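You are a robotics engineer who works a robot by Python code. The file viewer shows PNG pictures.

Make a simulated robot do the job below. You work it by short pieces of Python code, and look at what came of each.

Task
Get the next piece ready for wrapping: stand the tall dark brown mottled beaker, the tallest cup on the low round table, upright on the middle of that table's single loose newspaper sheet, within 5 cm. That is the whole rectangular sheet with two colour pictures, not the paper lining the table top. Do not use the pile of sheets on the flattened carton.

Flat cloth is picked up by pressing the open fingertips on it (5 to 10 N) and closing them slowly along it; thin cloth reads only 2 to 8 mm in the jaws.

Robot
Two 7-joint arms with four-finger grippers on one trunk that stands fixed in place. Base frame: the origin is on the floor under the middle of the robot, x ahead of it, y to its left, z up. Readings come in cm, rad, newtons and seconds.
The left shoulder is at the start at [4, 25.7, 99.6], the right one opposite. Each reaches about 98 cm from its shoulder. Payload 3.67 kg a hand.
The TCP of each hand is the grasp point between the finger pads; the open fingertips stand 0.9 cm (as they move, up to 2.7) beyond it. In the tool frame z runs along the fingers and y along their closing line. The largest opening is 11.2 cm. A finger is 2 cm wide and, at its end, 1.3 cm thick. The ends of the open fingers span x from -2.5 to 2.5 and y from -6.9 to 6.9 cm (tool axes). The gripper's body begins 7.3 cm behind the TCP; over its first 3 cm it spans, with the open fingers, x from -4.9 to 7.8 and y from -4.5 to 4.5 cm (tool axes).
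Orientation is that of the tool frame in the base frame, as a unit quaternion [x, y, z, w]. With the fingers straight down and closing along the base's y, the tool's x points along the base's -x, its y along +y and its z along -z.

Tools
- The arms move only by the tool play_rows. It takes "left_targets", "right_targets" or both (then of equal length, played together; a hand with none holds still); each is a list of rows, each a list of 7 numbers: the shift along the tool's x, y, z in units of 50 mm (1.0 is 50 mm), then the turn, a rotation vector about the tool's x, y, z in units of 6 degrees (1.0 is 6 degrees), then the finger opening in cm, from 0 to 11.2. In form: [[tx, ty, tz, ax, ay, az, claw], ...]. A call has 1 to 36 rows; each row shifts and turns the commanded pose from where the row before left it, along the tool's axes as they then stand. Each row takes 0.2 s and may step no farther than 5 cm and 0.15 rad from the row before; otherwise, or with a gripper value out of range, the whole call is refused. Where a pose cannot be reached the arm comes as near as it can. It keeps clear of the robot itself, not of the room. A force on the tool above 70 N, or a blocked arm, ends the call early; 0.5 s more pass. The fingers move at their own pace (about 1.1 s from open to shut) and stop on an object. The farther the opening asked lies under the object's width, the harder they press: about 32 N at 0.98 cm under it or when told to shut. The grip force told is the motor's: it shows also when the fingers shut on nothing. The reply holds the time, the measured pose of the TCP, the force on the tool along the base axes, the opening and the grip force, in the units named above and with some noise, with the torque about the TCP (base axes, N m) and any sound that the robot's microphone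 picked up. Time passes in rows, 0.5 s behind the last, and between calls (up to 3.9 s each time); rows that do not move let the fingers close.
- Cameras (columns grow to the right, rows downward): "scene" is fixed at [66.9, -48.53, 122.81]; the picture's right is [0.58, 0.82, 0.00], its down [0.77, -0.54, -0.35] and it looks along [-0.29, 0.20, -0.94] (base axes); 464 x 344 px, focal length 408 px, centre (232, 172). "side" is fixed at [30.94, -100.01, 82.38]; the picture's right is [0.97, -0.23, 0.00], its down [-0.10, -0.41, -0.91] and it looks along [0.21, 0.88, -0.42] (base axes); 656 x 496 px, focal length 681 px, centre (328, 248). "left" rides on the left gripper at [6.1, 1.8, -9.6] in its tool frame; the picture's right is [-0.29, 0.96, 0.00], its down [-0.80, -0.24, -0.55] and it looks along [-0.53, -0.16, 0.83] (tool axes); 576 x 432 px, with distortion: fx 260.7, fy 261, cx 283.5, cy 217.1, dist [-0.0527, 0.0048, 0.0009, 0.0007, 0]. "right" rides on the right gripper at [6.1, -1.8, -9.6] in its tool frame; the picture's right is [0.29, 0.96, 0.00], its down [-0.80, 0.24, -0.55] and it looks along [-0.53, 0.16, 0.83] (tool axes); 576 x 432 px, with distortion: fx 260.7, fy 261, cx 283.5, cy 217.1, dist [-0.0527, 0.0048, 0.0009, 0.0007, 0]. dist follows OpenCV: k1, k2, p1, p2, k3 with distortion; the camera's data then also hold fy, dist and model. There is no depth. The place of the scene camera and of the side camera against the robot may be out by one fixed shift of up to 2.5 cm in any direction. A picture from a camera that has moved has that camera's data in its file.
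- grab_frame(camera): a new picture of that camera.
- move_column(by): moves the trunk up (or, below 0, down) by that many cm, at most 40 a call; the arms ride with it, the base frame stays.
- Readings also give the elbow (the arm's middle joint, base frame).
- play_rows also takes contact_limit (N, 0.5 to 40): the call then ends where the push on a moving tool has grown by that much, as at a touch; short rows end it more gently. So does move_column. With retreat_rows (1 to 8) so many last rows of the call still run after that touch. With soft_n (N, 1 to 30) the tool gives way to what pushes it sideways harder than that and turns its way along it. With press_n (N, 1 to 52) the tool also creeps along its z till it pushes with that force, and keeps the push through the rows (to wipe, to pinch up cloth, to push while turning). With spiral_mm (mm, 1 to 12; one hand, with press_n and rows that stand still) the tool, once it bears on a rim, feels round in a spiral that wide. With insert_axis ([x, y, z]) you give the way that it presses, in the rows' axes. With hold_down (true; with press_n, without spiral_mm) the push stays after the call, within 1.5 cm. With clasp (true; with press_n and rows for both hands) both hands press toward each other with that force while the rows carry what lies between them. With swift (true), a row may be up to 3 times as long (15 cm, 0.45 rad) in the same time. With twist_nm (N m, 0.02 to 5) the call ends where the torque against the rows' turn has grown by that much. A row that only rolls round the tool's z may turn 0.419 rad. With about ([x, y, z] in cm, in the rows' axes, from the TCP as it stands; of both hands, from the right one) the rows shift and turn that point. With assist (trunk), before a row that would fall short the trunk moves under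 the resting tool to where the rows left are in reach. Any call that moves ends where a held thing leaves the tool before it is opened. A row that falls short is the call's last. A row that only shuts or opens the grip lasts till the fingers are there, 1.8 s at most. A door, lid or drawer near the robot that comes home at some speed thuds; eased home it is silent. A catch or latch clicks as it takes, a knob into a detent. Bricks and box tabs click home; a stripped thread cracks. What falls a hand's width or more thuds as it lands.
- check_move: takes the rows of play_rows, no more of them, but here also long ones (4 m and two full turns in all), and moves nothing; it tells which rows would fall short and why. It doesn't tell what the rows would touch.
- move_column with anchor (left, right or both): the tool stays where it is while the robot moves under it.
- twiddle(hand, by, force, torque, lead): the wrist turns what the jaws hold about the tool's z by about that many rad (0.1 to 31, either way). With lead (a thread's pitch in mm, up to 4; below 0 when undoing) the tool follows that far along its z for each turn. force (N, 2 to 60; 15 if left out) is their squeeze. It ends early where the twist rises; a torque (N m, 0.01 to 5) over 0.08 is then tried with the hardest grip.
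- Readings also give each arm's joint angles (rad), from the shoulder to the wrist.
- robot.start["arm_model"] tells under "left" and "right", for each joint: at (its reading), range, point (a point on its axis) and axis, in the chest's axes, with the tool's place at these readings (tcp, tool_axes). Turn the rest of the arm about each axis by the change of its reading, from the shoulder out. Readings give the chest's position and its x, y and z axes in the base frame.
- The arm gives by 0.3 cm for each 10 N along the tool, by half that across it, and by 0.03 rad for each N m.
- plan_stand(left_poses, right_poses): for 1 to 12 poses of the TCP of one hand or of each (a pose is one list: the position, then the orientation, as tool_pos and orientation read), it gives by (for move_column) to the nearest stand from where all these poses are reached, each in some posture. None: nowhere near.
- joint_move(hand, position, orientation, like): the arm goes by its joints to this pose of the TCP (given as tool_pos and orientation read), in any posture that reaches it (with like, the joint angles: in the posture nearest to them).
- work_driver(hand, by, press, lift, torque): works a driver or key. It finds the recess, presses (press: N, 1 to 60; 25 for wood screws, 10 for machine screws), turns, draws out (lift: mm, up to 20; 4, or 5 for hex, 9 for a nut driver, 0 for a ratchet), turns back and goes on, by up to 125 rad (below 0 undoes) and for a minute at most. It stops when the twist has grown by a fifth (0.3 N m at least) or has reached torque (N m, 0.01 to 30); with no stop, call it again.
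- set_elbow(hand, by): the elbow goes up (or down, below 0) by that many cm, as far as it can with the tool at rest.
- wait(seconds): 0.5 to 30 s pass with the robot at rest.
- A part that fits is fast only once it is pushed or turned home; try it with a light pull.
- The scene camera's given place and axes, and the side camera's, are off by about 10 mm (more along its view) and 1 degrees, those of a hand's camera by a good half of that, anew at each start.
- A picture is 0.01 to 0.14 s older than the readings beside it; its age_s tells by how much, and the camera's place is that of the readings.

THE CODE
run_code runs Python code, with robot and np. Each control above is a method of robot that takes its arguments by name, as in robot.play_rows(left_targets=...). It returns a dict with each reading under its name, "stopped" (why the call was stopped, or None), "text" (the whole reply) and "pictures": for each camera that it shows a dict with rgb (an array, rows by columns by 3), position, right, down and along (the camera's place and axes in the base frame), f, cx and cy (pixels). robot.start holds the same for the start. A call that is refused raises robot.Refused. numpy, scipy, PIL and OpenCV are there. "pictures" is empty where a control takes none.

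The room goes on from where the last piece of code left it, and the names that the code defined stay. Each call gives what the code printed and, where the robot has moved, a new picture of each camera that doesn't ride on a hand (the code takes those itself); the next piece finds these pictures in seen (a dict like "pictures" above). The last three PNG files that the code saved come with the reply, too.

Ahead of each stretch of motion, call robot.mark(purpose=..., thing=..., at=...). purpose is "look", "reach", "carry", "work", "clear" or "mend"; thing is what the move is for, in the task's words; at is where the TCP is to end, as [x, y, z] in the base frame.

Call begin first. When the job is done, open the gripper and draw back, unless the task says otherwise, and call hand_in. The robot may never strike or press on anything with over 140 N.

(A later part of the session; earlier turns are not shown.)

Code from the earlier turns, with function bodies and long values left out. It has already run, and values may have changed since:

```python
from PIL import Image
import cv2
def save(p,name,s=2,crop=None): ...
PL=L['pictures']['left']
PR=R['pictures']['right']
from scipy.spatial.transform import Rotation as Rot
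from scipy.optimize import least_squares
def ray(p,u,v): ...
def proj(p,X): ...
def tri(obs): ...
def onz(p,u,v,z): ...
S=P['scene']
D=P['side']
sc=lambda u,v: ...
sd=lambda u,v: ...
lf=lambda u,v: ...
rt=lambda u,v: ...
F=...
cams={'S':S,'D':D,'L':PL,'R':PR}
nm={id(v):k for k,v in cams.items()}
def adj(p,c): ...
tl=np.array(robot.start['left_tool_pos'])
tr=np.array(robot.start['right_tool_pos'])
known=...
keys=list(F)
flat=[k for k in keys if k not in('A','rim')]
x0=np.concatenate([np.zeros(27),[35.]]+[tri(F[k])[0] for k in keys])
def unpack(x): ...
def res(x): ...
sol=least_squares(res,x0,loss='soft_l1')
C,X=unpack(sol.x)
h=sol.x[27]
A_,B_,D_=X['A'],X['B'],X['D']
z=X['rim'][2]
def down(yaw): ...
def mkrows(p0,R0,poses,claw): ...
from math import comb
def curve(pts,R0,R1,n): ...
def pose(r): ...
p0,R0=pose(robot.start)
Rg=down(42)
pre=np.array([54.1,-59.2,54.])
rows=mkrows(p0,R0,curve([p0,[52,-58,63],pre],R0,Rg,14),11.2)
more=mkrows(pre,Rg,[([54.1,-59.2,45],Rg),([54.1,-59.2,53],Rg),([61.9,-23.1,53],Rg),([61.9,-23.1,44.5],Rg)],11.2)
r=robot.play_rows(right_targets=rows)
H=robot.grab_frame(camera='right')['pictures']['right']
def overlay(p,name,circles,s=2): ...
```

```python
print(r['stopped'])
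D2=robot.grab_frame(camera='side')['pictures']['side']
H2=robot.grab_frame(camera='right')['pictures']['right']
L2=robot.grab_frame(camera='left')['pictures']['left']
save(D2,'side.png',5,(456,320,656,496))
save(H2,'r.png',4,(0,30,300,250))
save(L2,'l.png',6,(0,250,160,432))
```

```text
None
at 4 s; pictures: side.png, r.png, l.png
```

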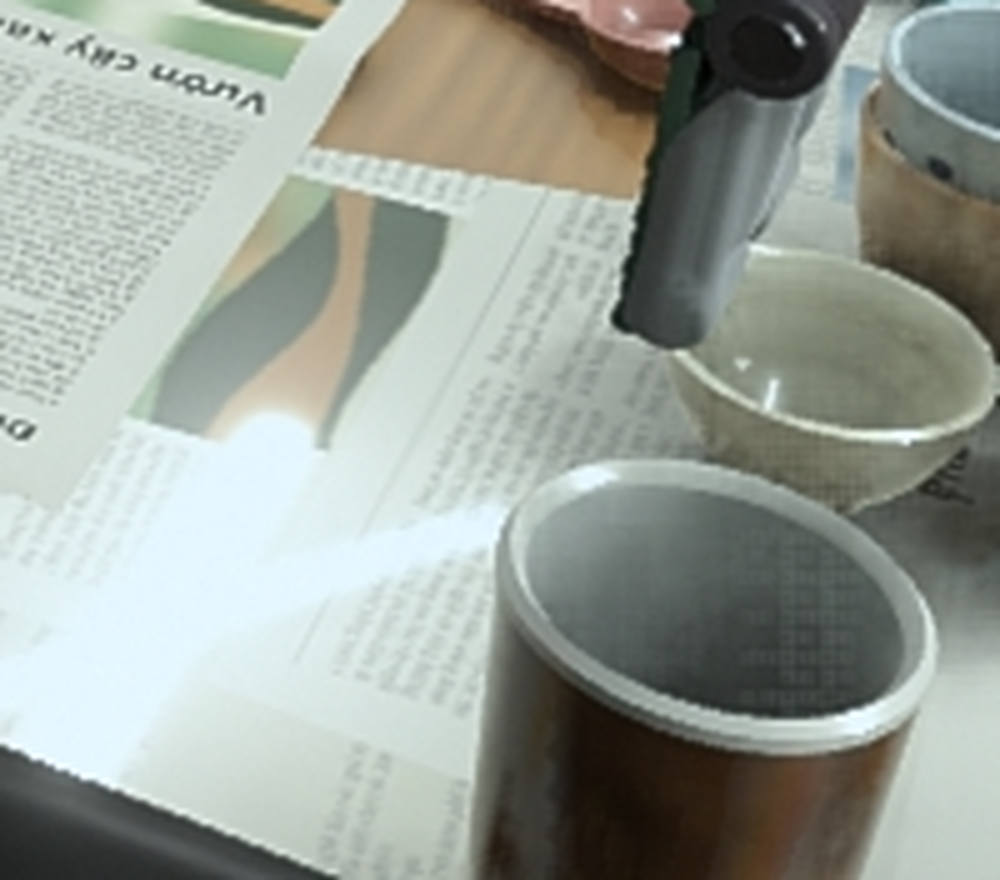

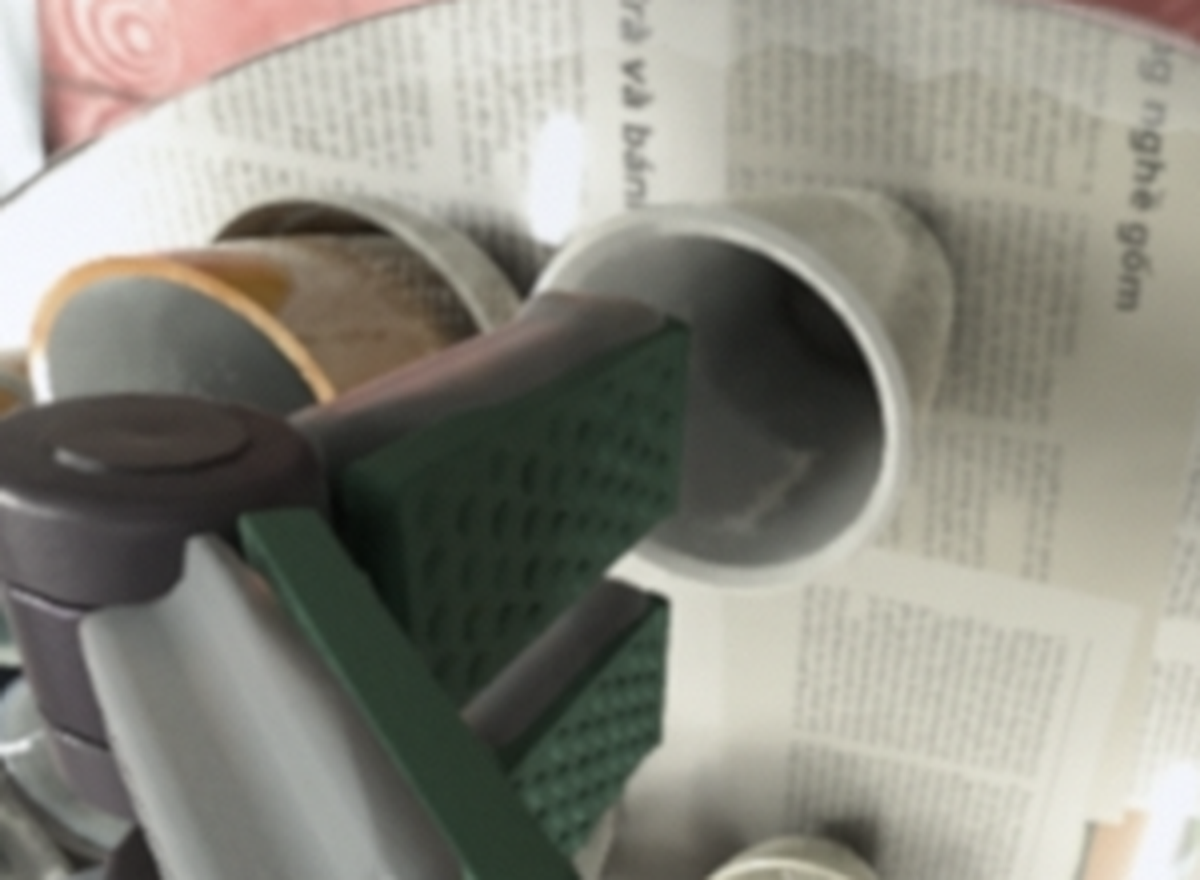

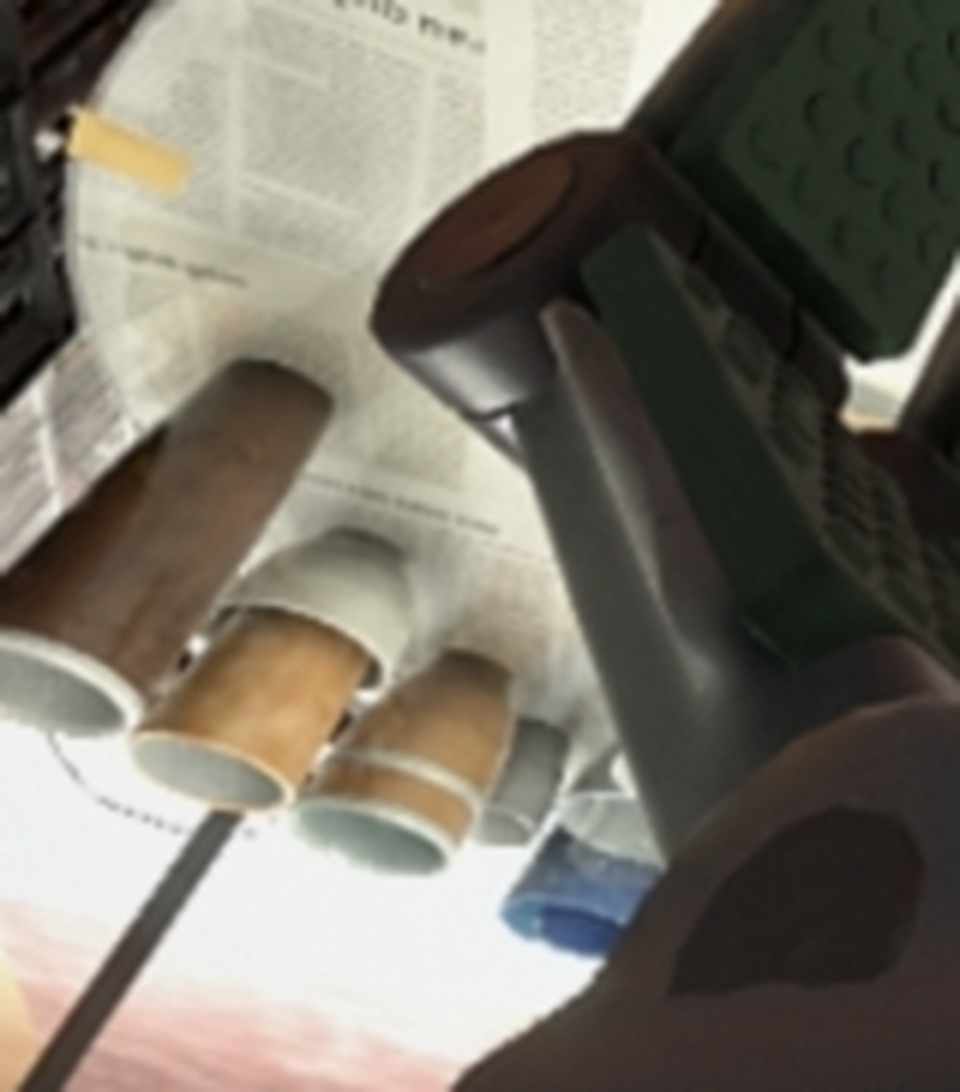

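```python
def handadj(p,ref,refadj):
    M=lambda q:np.stack([q['right'],q['down'],q['along']],1)
    dR=M(ref).T@M(refadj); dp=M(ref).T@(refadj['position']-ref['position'])
    q=dict(p);N=M(p)@dR;q['right'],q['down'],q['along']=N.T;q['position']=p['position']+M(p)@dp
    return q
Ha=handadj(H2,PR,C['R']);La=handadj(L2,PL,C['L'])
def fitc(obs,x0):
    f=lambda x:[np.linalg.norm(onz(p,u,v,x[2])[:2]-x[:2])-x[3] for p,u,v in obs]
    s=least_squares(f,x0);return s.x.round(2),np.abs(s.fun).max().round(2)
os_=[(C['D'],456+u/5,320+v/5) for u,v in [(503,545),(545,483),(640,459),(760,478),(870,545),(936,640),(900,718),(800,745),(680,722),(560,645)]]
for Hx in (H2,Ha):
    oh=[(Hx,u/4,30+v/4) for u,v in [(540,280),(600,222),(680,204),(780,227),(865,300),(912,430),(880,525),(800,580),(730,589),(650,570)]]
    print(fitc(os_+oh,[58,-64,46.6,3.1]))
    oo=[(Hx,u/4,30+v/4) for u,v in [(27,355),(55,280),(130,254),(220,278),(295,335),(335,398)]]+[(La,u/6,250+v/6) for u,v in [(130,745),(180,728),(250,748),(295,792),(250,811),(170,792)]]
    print('orange',fitc(oo,[68,-72,46,3]))
    print('tape',onz(Hx,693/2,216/2,h),'p2d',onz(Hx,568/2,611/2,h),'p2a',onz(Hx,683/2,627/2,h))
    print('crate',[onz(Hx,u/2,v/2,46).round(1) for u,v in[(950,128),(750,65),(600,12)]])
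print('base near',onz(La,275/6,250+363/6,h),onz(La,335/6,250+402/6,h))
```

```text
(array([ 59.38, -64.51,  47.03,   3.16]), np.float64(0.55))
orange (array([ 69.31, -69.47,  44.17,   3.25]), np.float64(0.46))
tape [ 47.95633492 -56.96238234  35.52899741] p2d [ 69.51302848 -33.53594711  35.52899741] p2a [ 62.12389581 -26.47043473  35.52899741]
crate [array([ 41.1, -58.3,  46. ]), array([ 45.9, -62.8,  46. ]), array([ 49. , -66.1,  46. ])]
(array([ 59.9 , -64.19,  46.65,   3.19]), np.float64(0.38))
orange (array([ 69.76, -69.63,  44.07,   3.13]), np.float64(0.45))
tape [ 48.49008742 -56.76384346  35.52899741] p2d [ 70.20256657 -32.98230437  35.52899741] p2a [ 62.69761769 -25.91770202  35.52899741]
crate [array([ 41.6, -58.1,  46. ]), array([ 46.4, -62.7,  46. ]), array([ 49.5, -65.9,  46. ])]
base near [ 58.07422084 -62.76981169  35.52899741] [ 60.55188797 -62.24778727  35.52899741]
at 4 s; pictures: none, as the robot has not moved
```

```python
p1,R1=pose(r)
tips=[p1+R1.apply([a,b,.9]) for a in(2.5,.5,-.5,-2.5) for b in(-5.6,5.6)]
def ov(ps,name,pts,s,crop):
    im=Image.fromarray(np.asarray(ps[0]['rgb']).astype('uint8')).crop(crop);im=np.array(im.resize((im.width*s,im.height*s),Image.LANCZOS))
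    for p,col in zip(ps,[(255,0,0),(0,255,255)]):
        for u,v in proj(p,np.array(pts)): cv2.circle(im,(int((u-crop[0])*s),int((v-crop[1])*s)),3,col,-1)
    Image.fromarray(im).save(name)
a=np.linspace(0,2*np.pi,24);ring=lambda c,rad:list(np.array(c)+rad*np.stack([np.cos(a),np.sin(a),0*a],1))
Da=dict(C['D']);Da['rgb']=D2['rgb']
ov([Ha,H2],'r.png',tips+ring([59.8,-64.3,46.6],3.15),3,(130,60,480,330))
ov([Da],'side.png',tips+ring([59.8,-64.3,46.6],3.15),4,(390,250,656,496))
print(least_squares(lambda x:[np.linalg.norm(onz(p,u,v,46.6)[:2]-x[:2])-x[2] for p,u,v in os_],[60,-64,3]).x)
```

```text
[ 60.11573293 -64.21612002   3.12598051]
at 4 s; pictures: r.png, side.png
```

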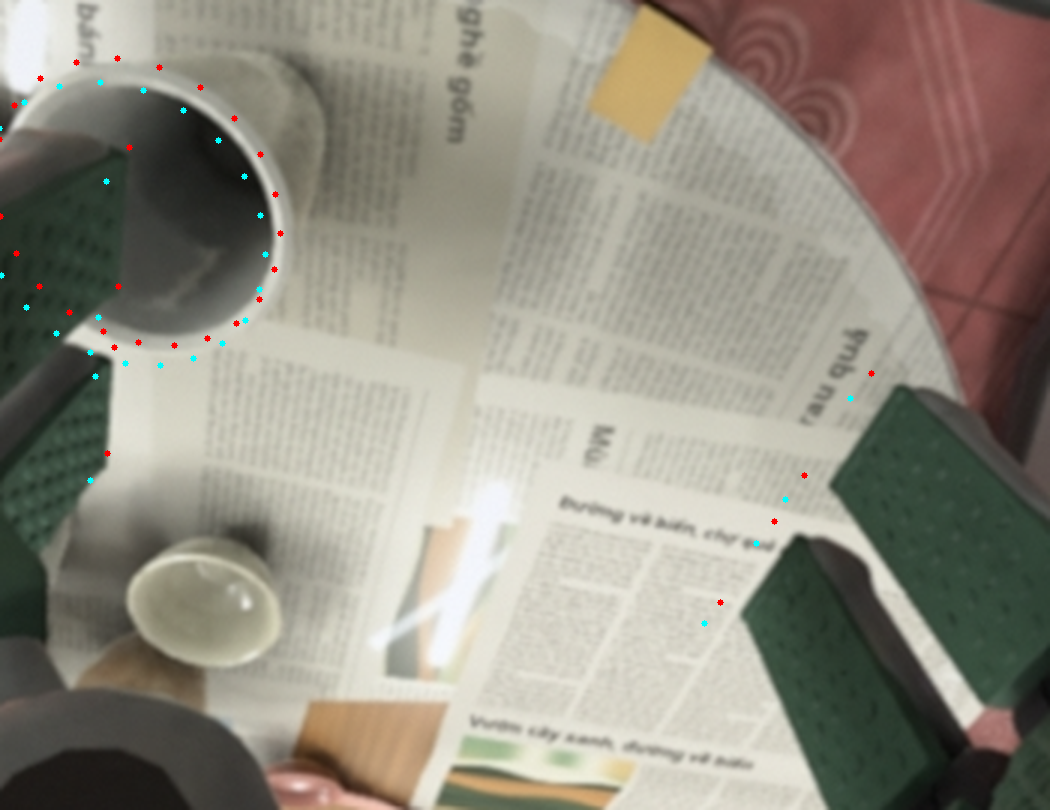

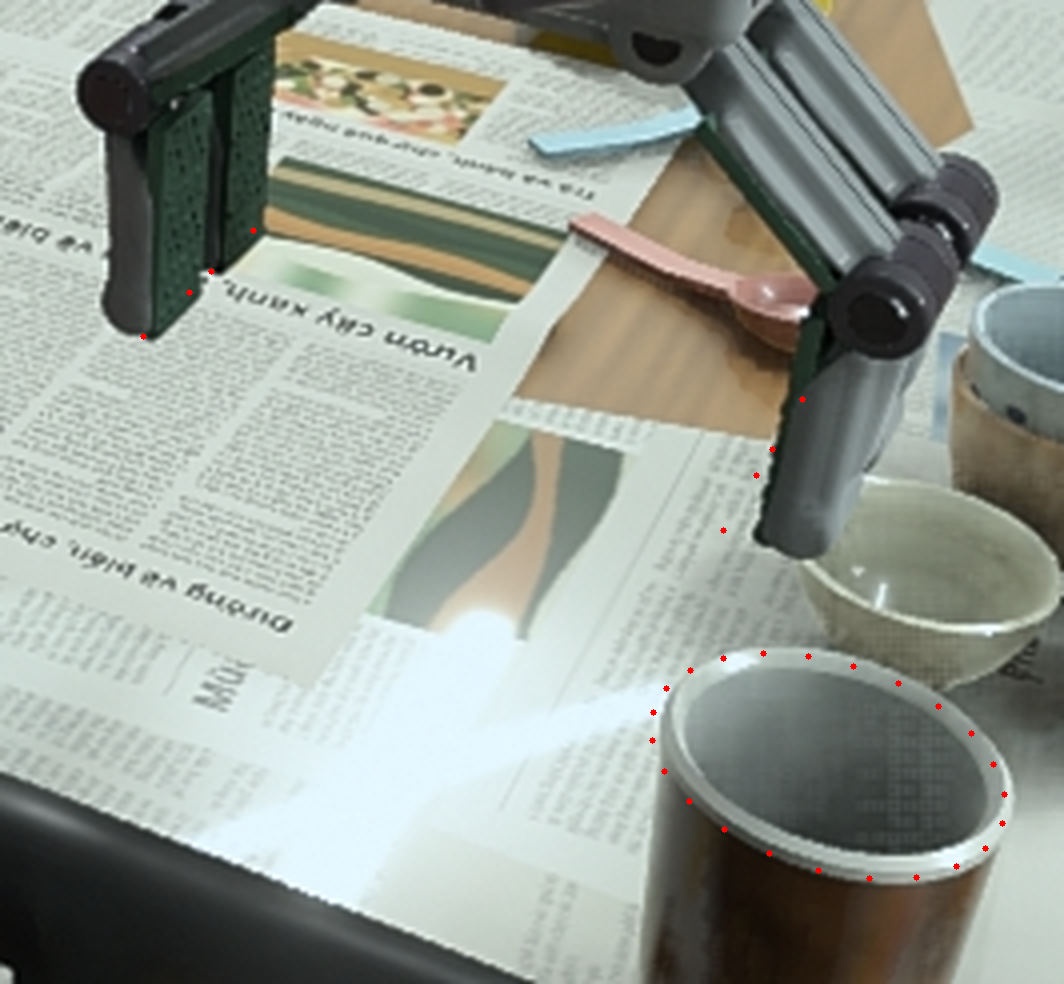

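```python
g=np.array([59.8,-64.2,50.5])
robot.mark(purpose='reach',thing='tall dark brown mottled beaker',at=g.tolist())
n=7
r=robot.play_rows(right_targets=mkrows(p1,R1,curve([p1,[59.6,-64.0,53.5],g],R1,Rg,n),[10.8,10.4,10,9.5,9,9,9]));print(r['text'])
H=robot.grab_frame(camera='right')['pictures']['right'];Ha=handadj(H,PR,C['R'])
Da['rgb']=robot.grab_frame(camera='side')['pictures']['side']['rgb']
p1,R1=pose(r)
tips=[p1+R1.apply([a_,b,1.8]) for a_ in(2.5,.5,-.5,-2.5) for b in(-4.5,4.5)]
ov([Ha],'r.png',tips+ring([59.8,-64.2,46.6],3.15),3,(80,50,480,330))
ov([Da],'side.png',tips+ring([59.8,-64.2,46.6],3.15),4,(390,250,656,496))
```

```text
time: 7.0
left_tool_pos: [35.22, -0.95, 59.61]
left_orientation: [0.0, 1.0, 0.0, -0.001]
left_ft_force: [-0.1, 0.0, 0.7]
left_torque: [-0.03, 0.0, 0.02]
left_grip_width: 11.17
left_finger_force: 0.0
left_joint angles: [0.342, 0.265, -0.951, 2.066, 0.476, -2.009, 1.124]
left_elbow: [17.62, 32.41, 67.71]
right_tool_pos: [59.54, -64.09, 50.86]
right_orientation: [-0.36, 0.933, -0.001, 0.002]
right_ft_force: [0.0, -0.7, -0.5]
right_torque: [-0.04, -0.01, 0.0]
right_grip_width: 8.99
right_finger_force: 0.0
right_joint angles: [0.698, 0.792, -0.466, 0.761, 0.906, -1.4, -1.044]
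right_elbow: [22.95, -49.98, 81.52]
right joints allow a turn about the tool's z of: [4.189, -1.92]
trunk travel left (down, up): [-11.7, 39.7]
chest position: [0.47, -0.19, 99.51]
chest axes: [[1.0, 0.0, -0.0039], [0.0, 1.0, 0.0021], [0.0039, -0.0021, 1.0]]
at 7 s; pictures: scene, side, r.png, side.png
```

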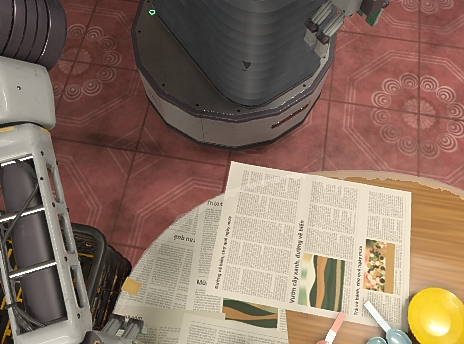

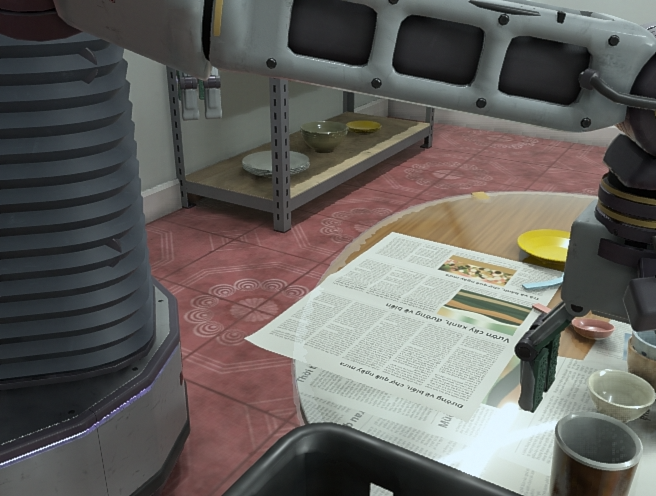

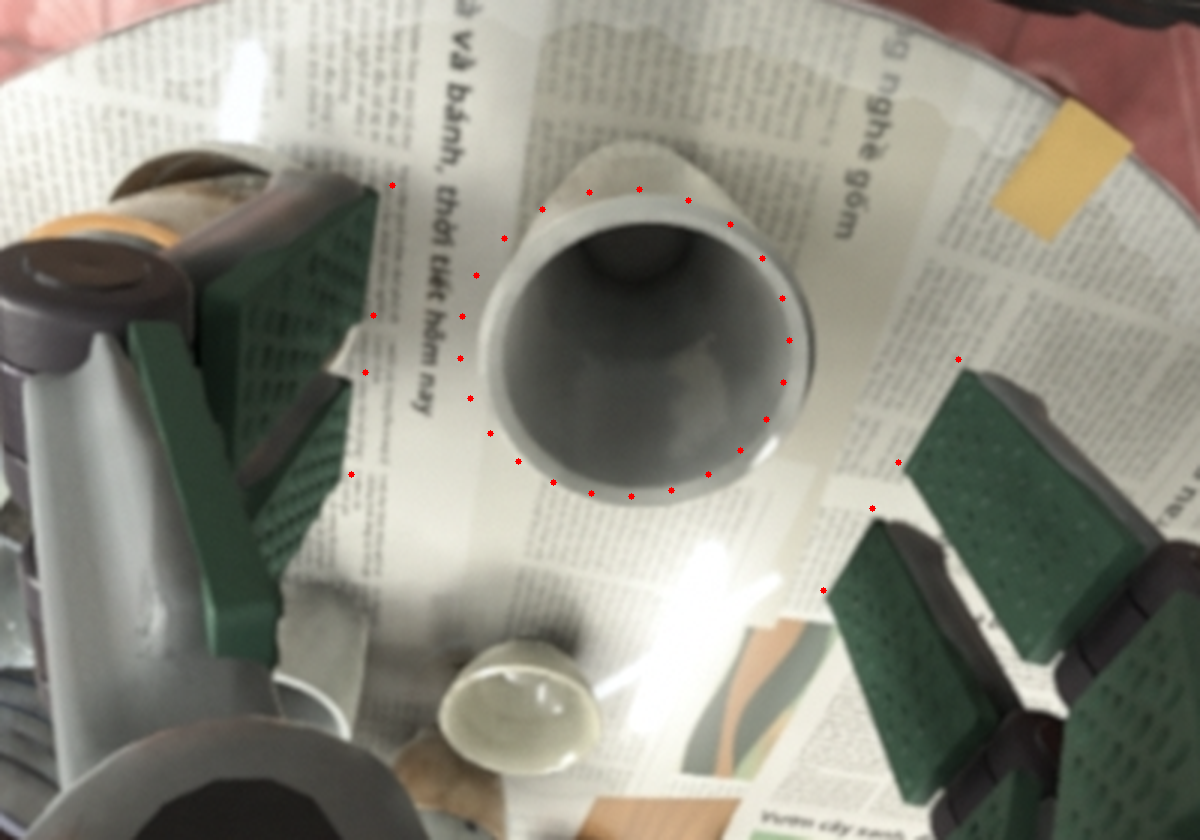

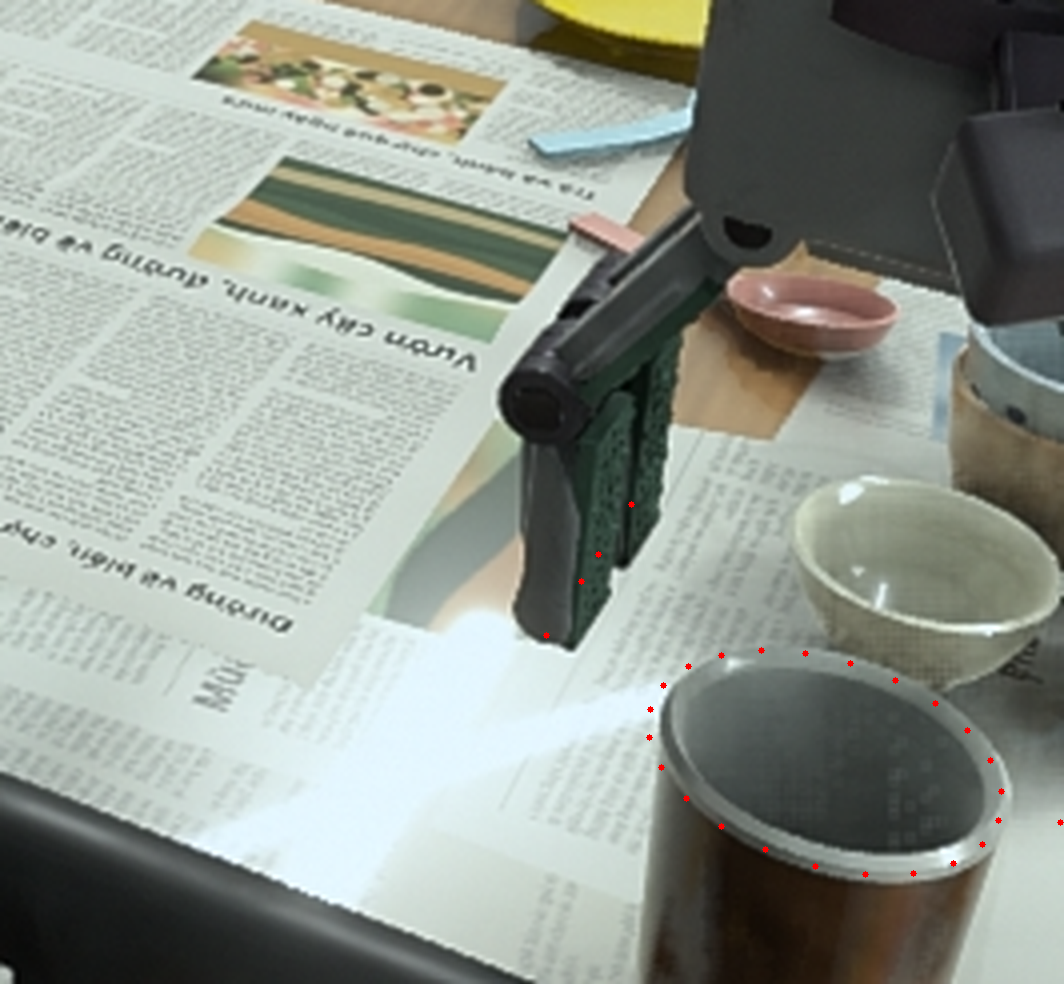

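```python
oh=[(Ha,80+u/3,50+v/3) for u,v in [(479,345),(645,195),(810,345),(645,505),(765,462),(530,462)]]
print(least_squares(lambda x:[np.linalg.norm(onz(p,u,v,46.6)[:2]-x[:2])-x[2] for p,u,v in oh],[60,-64,3]).x)
gg=np.array([59.6,-64.0,45.2])
print(robot.check_move(right_targets=mkrows(g,Rg,curve([g,gg],Rg,Rg,6),9))['text'])
print(robot.plan_stand(right_poses=[list(gg)+list(Rg.as_quat()),[61.9,-23.1,45]+list(Rg.as_quat())])['text'])
```

```text
[ 59.52017469 -63.83443346   3.20522176]
every row is in reach
by: -10.0
at 7 s; pictures: scene, side
```

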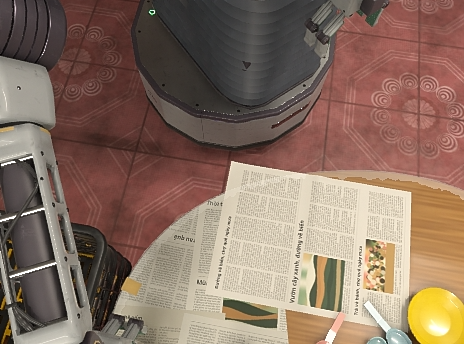

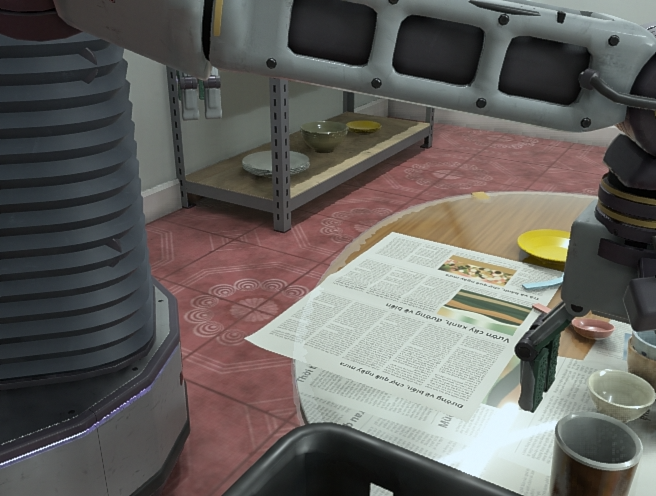

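```python
robot.mark(purpose='reach',thing='tall dark brown mottled beaker',at=gg.tolist())
r=robot.move_column(by=-5.6,contact_limit=6);print(r['stopped'],r['text'])
H=robot.grab_frame(camera='right')['pictures']['right'];Ha=handadj(H,PR,C['R'])
p1,R1=pose(r)
ov([Ha],'r.png',ring([p1[0],p1[1],46.6],3.15),2,(0,0,576,432))
```

```text
None time: 11.0
left_tool_pos: [35.03, -0.89, 54.03]
left_orientation: [0.0, 1.0, 0.0, -0.001]
left_ft_force: [0.6, 0.1, 0.0]
left_torque: [-0.02, 0.03, -0.01]
left_grip_width: 11.17
left_finger_force: 0.1
left_joint angles: [0.344, 0.265, -0.951, 2.068, 0.478, -2.012, 1.126]
left_elbow: [17.47, 32.39, 61.89]
right_tool_pos: [59.71, -64.18, 45.04]
right_orientation: [-0.356, 0.934, 0.0, 0.001]
right_ft_force: [0.6, 0.2, -0.2]
right_torque: [0.0, -0.02, 0.04]
right_grip_width: 8.99
right_finger_force: 0.1
right_joint angles: [0.703, 0.794, -0.471, 0.756, 0.909, -1.4, -1.037]
right_elbow: [22.99, -49.66, 75.98]
trunk travel left (down, up): [-6.1, 45.3]
chest position: [0.28, -0.22, 93.88]
chest axes: [[1.0, 0.0, -0.0039], [0.0, 1.0, 0.0021], [0.0039, -0.0021, 1.0]]
at 11 s; pictures: scene, side, r.png
```

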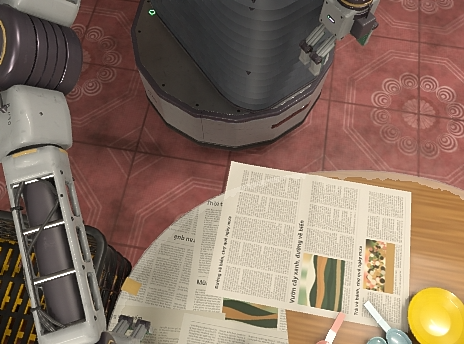

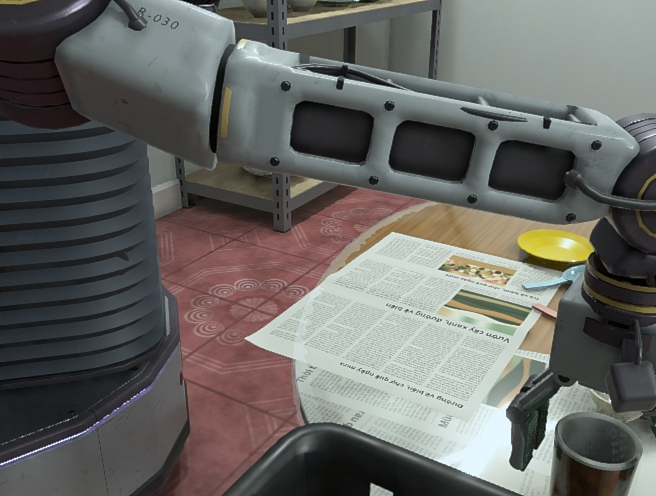

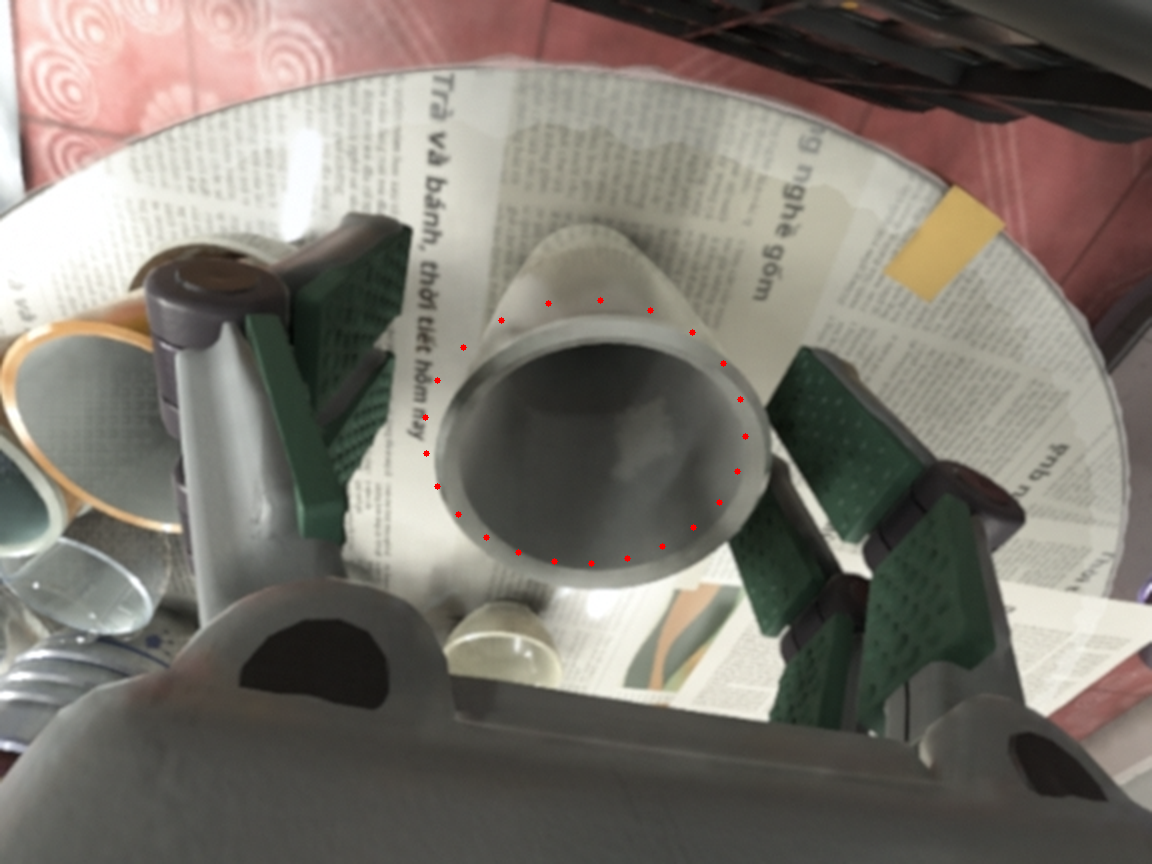

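```python
robot.mark(purpose='reach',thing='tall dark brown mottled beaker',at=(p1+R1.apply([-.1,.3,0])).tolist())
r=robot.play_rows(right_targets=[[-.01,.03,0,0,0,0,8.2],[-.01,.03,0,0,0,0,7.3],[0,0,0,0,0,0,5.5],[0,0,0,0,0,0,5.5]]);print(r['stopped'],r['text'])
save(robot.grab_frame(camera='right')['pictures']['right'],'r.png')
```

```text
None time: 12.3
left_tool_pos: [35.03, -0.88, 54.0]
left_orientation: [0.0, 1.0, 0.0, -0.001]
left_ft_force: [-0.8, -0.2, 0.5]
left_mean force: [-0.43, -0.02, 0.0]
left_torque: [0.05, 0.01, -0.01]
left_grip_width: 11.17
left_finger_force: 0.1
left_joint angles: [0.344, 0.265, -0.953, 2.068, 0.478, -2.012, 1.126]
left_elbow: [17.47, 32.39, 61.89]
right_tool_pos: [59.29, -63.76, 45.11]
right_orientation: [-0.357, 0.934, 0.001, 0.001]
right_ft_force: [0.3, -0.5, 0.3]
right_mean force: [-0.32, -0.21, 0.0]
right_torque: [0.01, 0.02, -0.03]
right_grip_width: 5.74
right_finger_force: 6.7
right_joint angles: [0.691, 0.798, -0.469, 0.777, 0.913, -1.407, -1.026]
right_elbow: [22.42, -49.78, 76.07]
right joints allow a turn about the tool's z of: [4.189, -1.92]
trunk travel left (down, up): [-6.1, 45.3]
chest position: [0.27, -0.22, 93.89]
chest axes: [[1.0, 0.0, -0.0039], [0.0, 1.0, 0.0021], [0.0039, -0.0021, 1.0]]
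at 12 s; pictures: scene, side, r.png
```

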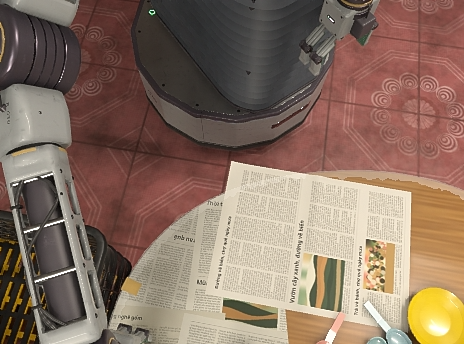

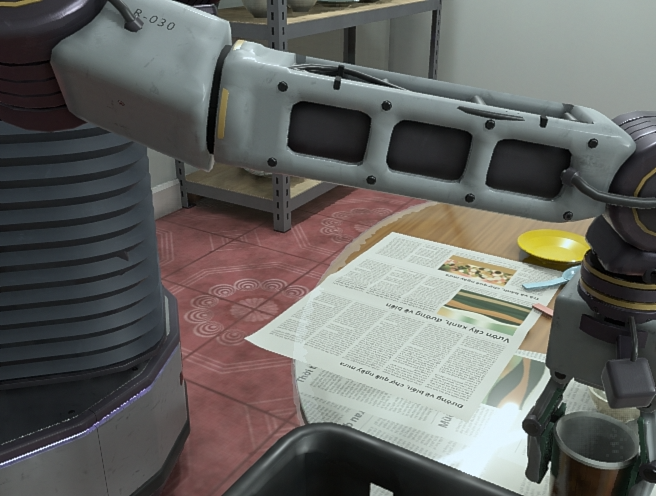

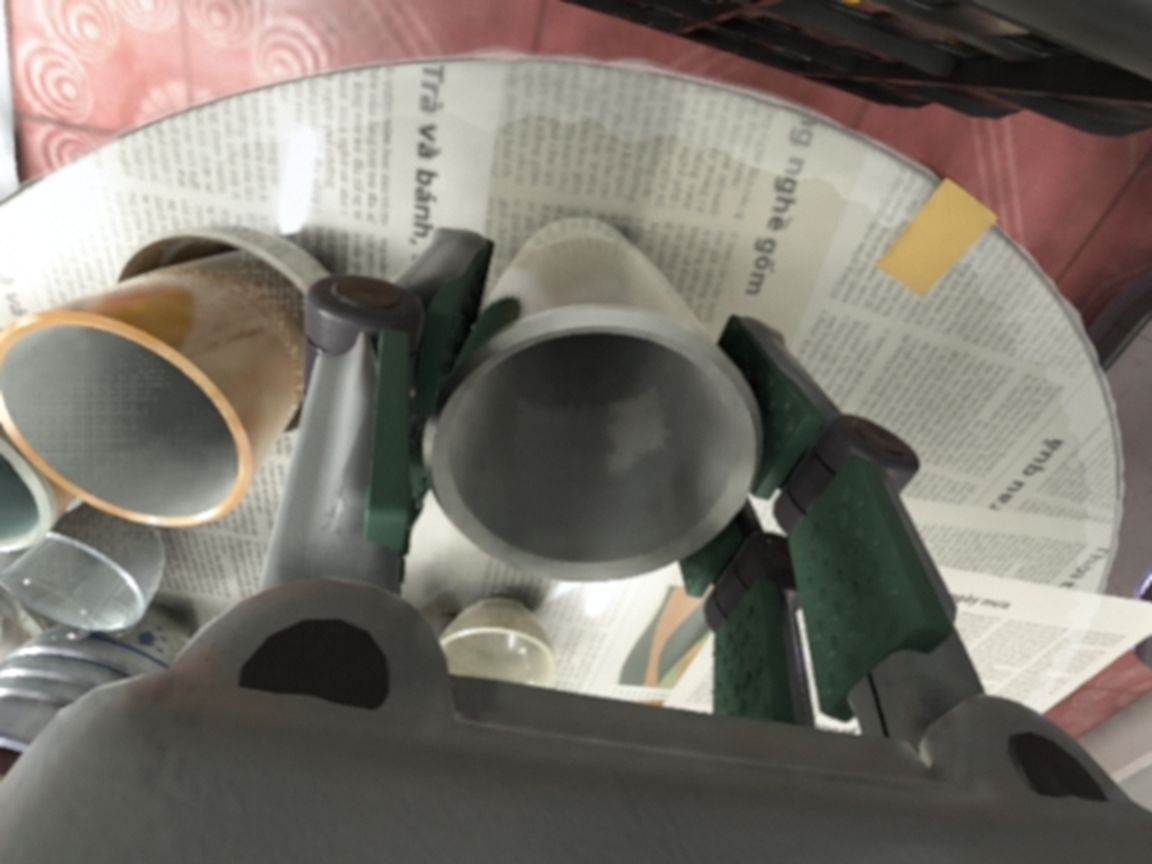

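```python
p1,R1=pose(r);zg=p1[2]
tgt=np.array([61.9,-23.1,zg+1.5])
robot.mark(purpose='carry',thing='tall dark brown mottled beaker',at=tgt.tolist())
r=robot.play_rows(right_targets=[[0,0,0,0,0,0,5.05]]);print(r['right_grip_width'],r['right_finger_force'])
if r['right_finger_force']>11 and r['right_grip_width']>5.3:
    p1,R1=pose(r)
    rows=mkrows(p1,R1,curve([p1,p1+[0,0,6],p1+[0,2,8],tgt+[0,-2,6],tgt+[0,0,4],tgt],R1,R1,22),5.05)
    c=robot.check_move(right_targets=rows)['text'];print(c)
    if 'every row is in reach' in c:
        r=robot.play_rows(right_targets=rows);print(r['stopped'],r['text'])
save(robot.grab_frame(camera='right')['pictures']['right'],'r.png')
```

```text
5.8 17.7
every row is in reach
None time: 17.8
left_tool_pos: [35.03, -0.88, 54.0]
left_orientation: [0.0, 1.0, 0.0, -0.001]
left_ft_force: [0.5, 0.5, -0.7]
left_torque: [0.02, -0.01, 0.0]
left_grip_width: 11.17
left_finger_force: 0.1
left_joint angles: [0.344, 0.264, -0.953, 2.066, 0.476, -2.012, 1.126]
left_elbow: [17.47, 32.39, 61.89]
right_tool_pos: [61.95, -22.9, 46.57]
right_orientation: [-0.357, 0.934, -0.001, 0.002]
right_ft_force: [-0.1, -0.1, -1.3]
right_torque: [0.01, -0.01, 0.02]
right_grip_width: 5.8
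right_finger_force: 17.8
right_joint angles: [0.618, 0.45, -0.668, 1.347, 0.689, -1.63, -0.264]
right_elbow: [24.85, -39.09, 68.9]
right joints allow a turn about the tool's z of: [3.665, -2.967]
trunk travel left (down, up): [-6.1, 45.3]
chest position: [0.37, -0.03, 93.76]
chest axes: [[1.0, 0.0, -0.0042], [0.0, 1.0, 0.0009], [0.0042, -0.0009, 1.0]]
at 18 s; pictures: scene, side, r.png
```

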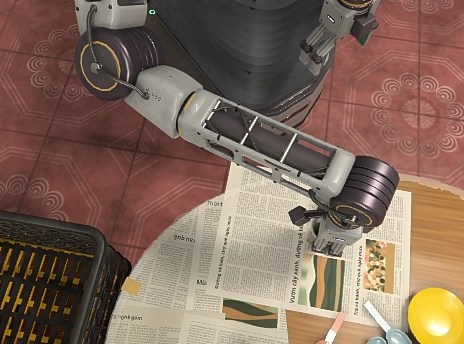

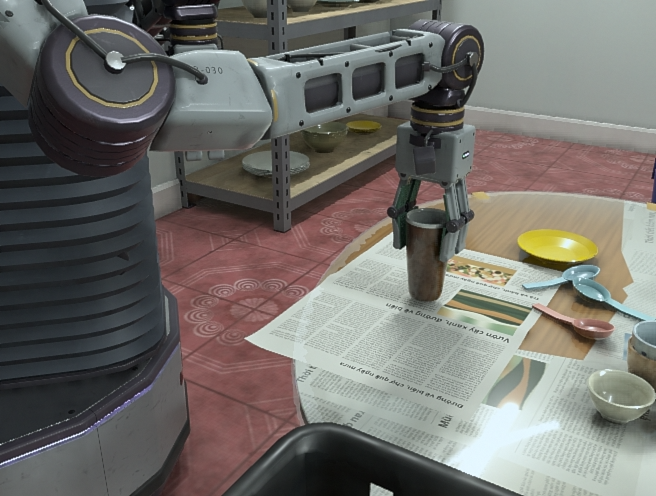

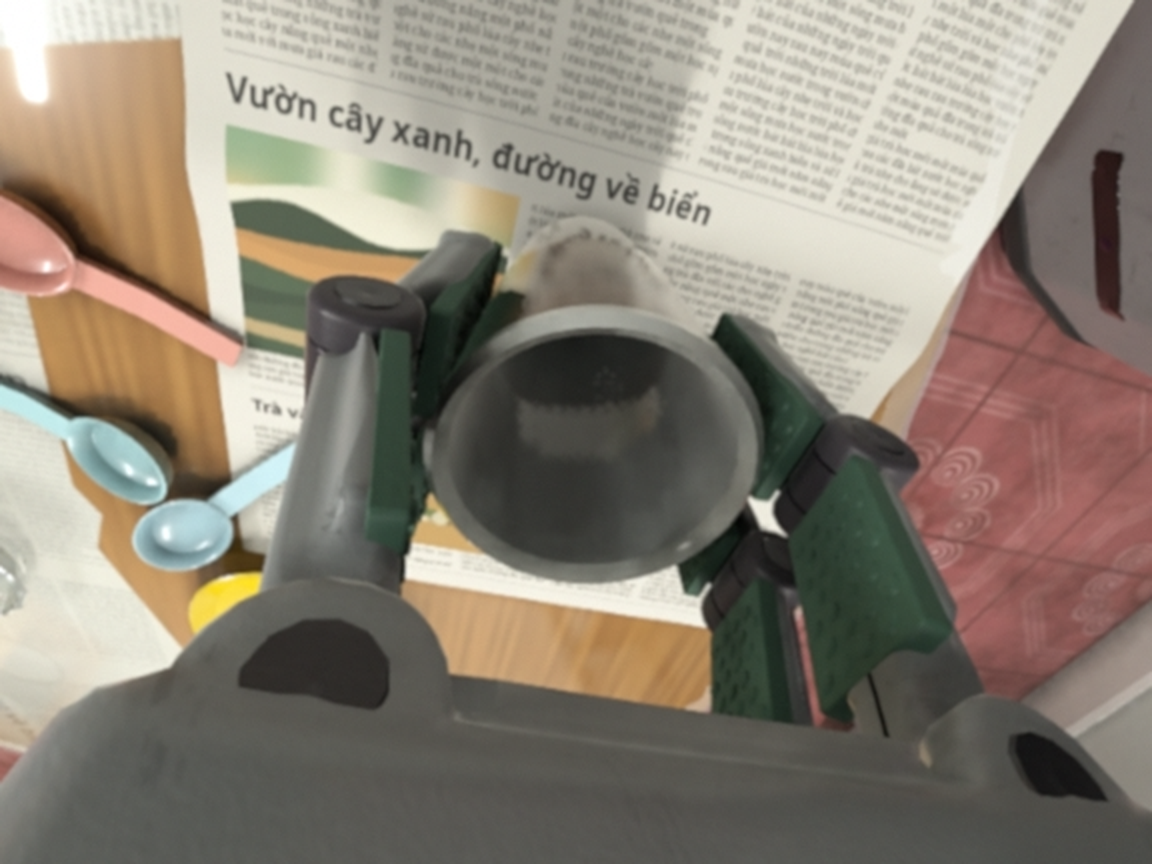

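```python
robot.mark(purpose='carry',thing='tall dark brown mottled beaker',at=[61.9,-23.0,float(zg)])
r=robot.play_rows(right_targets=[[0,0,d/5,0,0,0,5.05] for d in [.3,.35,.3,.2,.15,.12,.12,.12,.12,.1]],contact_limit=3);print(r['stopped'],r['text'])
save(robot.grab_frame(camera='side')['pictures']['side'],'side.png',5,(340,170,520,340))
```

```text
stopped in row 10 (right hand): the force on the tool changed by as much as was asked; the commanded pose now lies on the row's line, as far along as the tool got time: 20.3
left_tool_pos: [35.03, -0.87, 53.99]
left_orientation: [0.0, 1.0, 0.0, -0.001]
left_ft_force: [0.2, 0.2, -0.2]
left_torque: [-0.01, -0.01, -0.01]
left_grip_width: 11.17
left_finger_force: 0.1
left_joint angles: [0.344, 0.264, -0.953, 2.066, 0.476, -2.012, 1.126]
left_elbow: [17.47, 32.39, 61.89]
right_tool_pos: [61.97, -23.11, 45.17]
right_orientation: [-0.357, 0.934, -0.001, 0.002]
right_ft_force: [-0.4, 0.0, -1.3]
right_torque: [0.0, 0.0, -0.01]
right_grip_width: 5.8
right_finger_force: 17.6
right_joint angles: [0.613, 0.442, -0.675, 1.316, 0.681, -1.6, -0.274]
right_elbow: [24.7, -38.66, 68.58]
right joints allow a turn about the tool's z of: [3.665, -2.793]
trunk travel left (down, up): [-6.1, 45.3]
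chest position: [0.36, -0.03, 93.76]
chest axes: [[1.0, 0.0, -0.004], [0.0, 1.0, 0.0008], [0.004, -0.0008, 1.0]]
stopped in row 10 (right hand): the force on the tool changed by as much as was asked; the commanded pose now lies on the row's line, as far along as the tool got
at 20 s; pictures: scene, side, side.png
```

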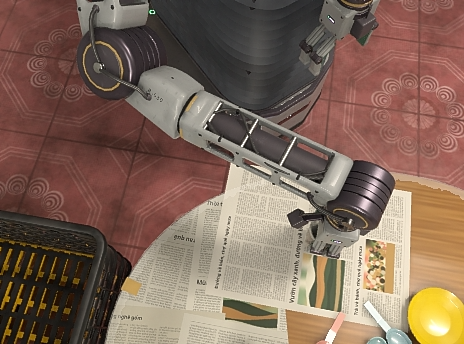

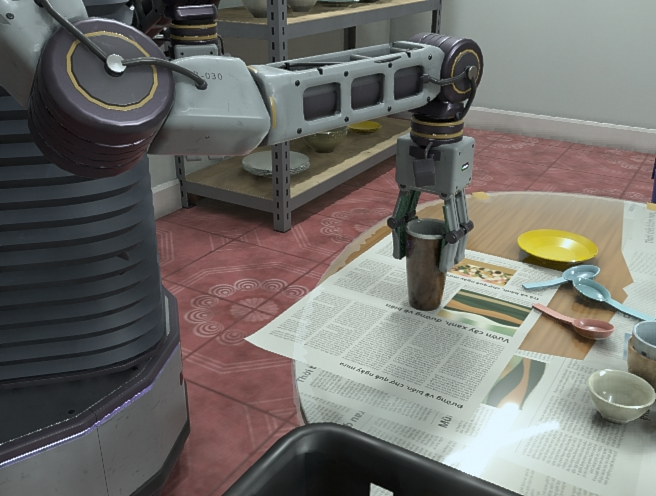

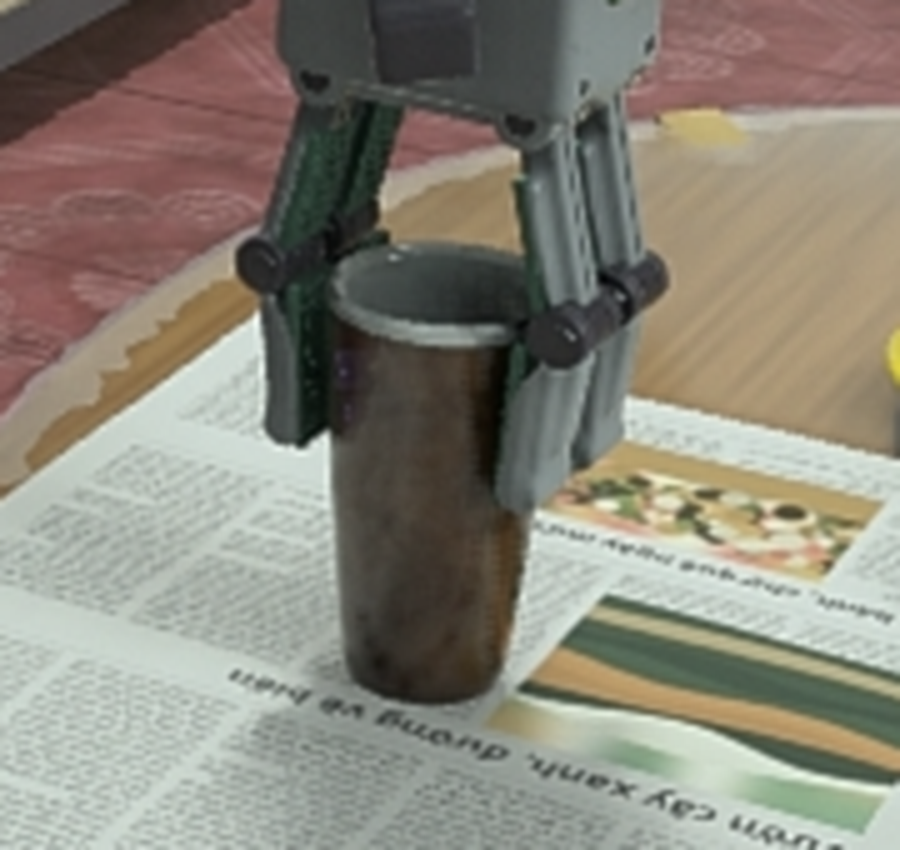

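```python
p1,R1=pose(r);e=np.array([51.,-30.,61.])
robot.mark(purpose='clear',thing='tall dark brown mottled beaker',at=e.tolist())
rows=[[0,0,0,0,0,0,6.4],[0,0,0,0,0,0,9]]+mkrows(p1,R1,curve([p1,p1+[0,0,9],p1+[0,0,15],e],R1,R1,12),[9.6,10.4]+[11.2]*10)
r=robot.play_rows(right_targets=rows);print(r['stopped'],r['text'])
Df=robot.grab_frame(camera='side')['pictures']['side'];Sf=robot.grab_frame(camera='scene')['pictures']['scene']
mid=(B_+D_)/2
Da['rgb']=Df['rgb'];Sa=dict(C['S']);Sa['rgb']=Sf['rgb']
pts=[A_,B_,D_,B_+D_-A_]+ring(mid,5)+ring([mid[0],mid[1],46.6],3.1)
ov([Da],'side.png',pts,3,(230,170,656,496));ov([Sa],'scene.png',pts,4,(180,130,464,344))
save(robot.grab_frame(camera='left')['pictures']['left'],'l.png')
```

```text
None time: 24.6
left_tool_pos: [35.02, -0.89, 54.0]
left_orientation: [0.0, 1.0, 0.0, -0.001]
left_ft_force: [-0.2, 0.0, -0.2]
left_torque: [0.03, -0.02, -0.02]
left_grip_width: 11.17
left_finger_force: 0.1
left_joint angles: [0.346, 0.264, -0.953, 2.066, 0.478, -2.014, 1.126]
left_elbow: [17.57, 32.5, 61.66]
right_tool_pos: [51.08, -30.08, 60.91]
right_orientation: [-0.357, 0.934, -0.001, 0.002]
right_ft_force: [0.3, -0.4, 0.0]
right_torque: [-0.02, 0.02, 0.0]
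right_grip_width: 11.15
right_finger_force: 0.2
right_joint angles: [0.552, 0.911, -0.606, 1.937, 1.061, -1.798, -0.054]
right_elbow: [18.26, -52.38, 75.59]
right joints allow a turn about the tool's z of: [3.142, -2.967]
trunk travel left (down, up): [-6.1, 45.3]
chest position: [0.32, -0.12, 93.84]
chest axes: [[1.0, 0.0, -0.0036], [0.0001, 1.0, 0.0013], [0.0036, -0.0013, 1.0]]
at 25 s; pictures: scene, side, side.png, scene.png, l.png
```

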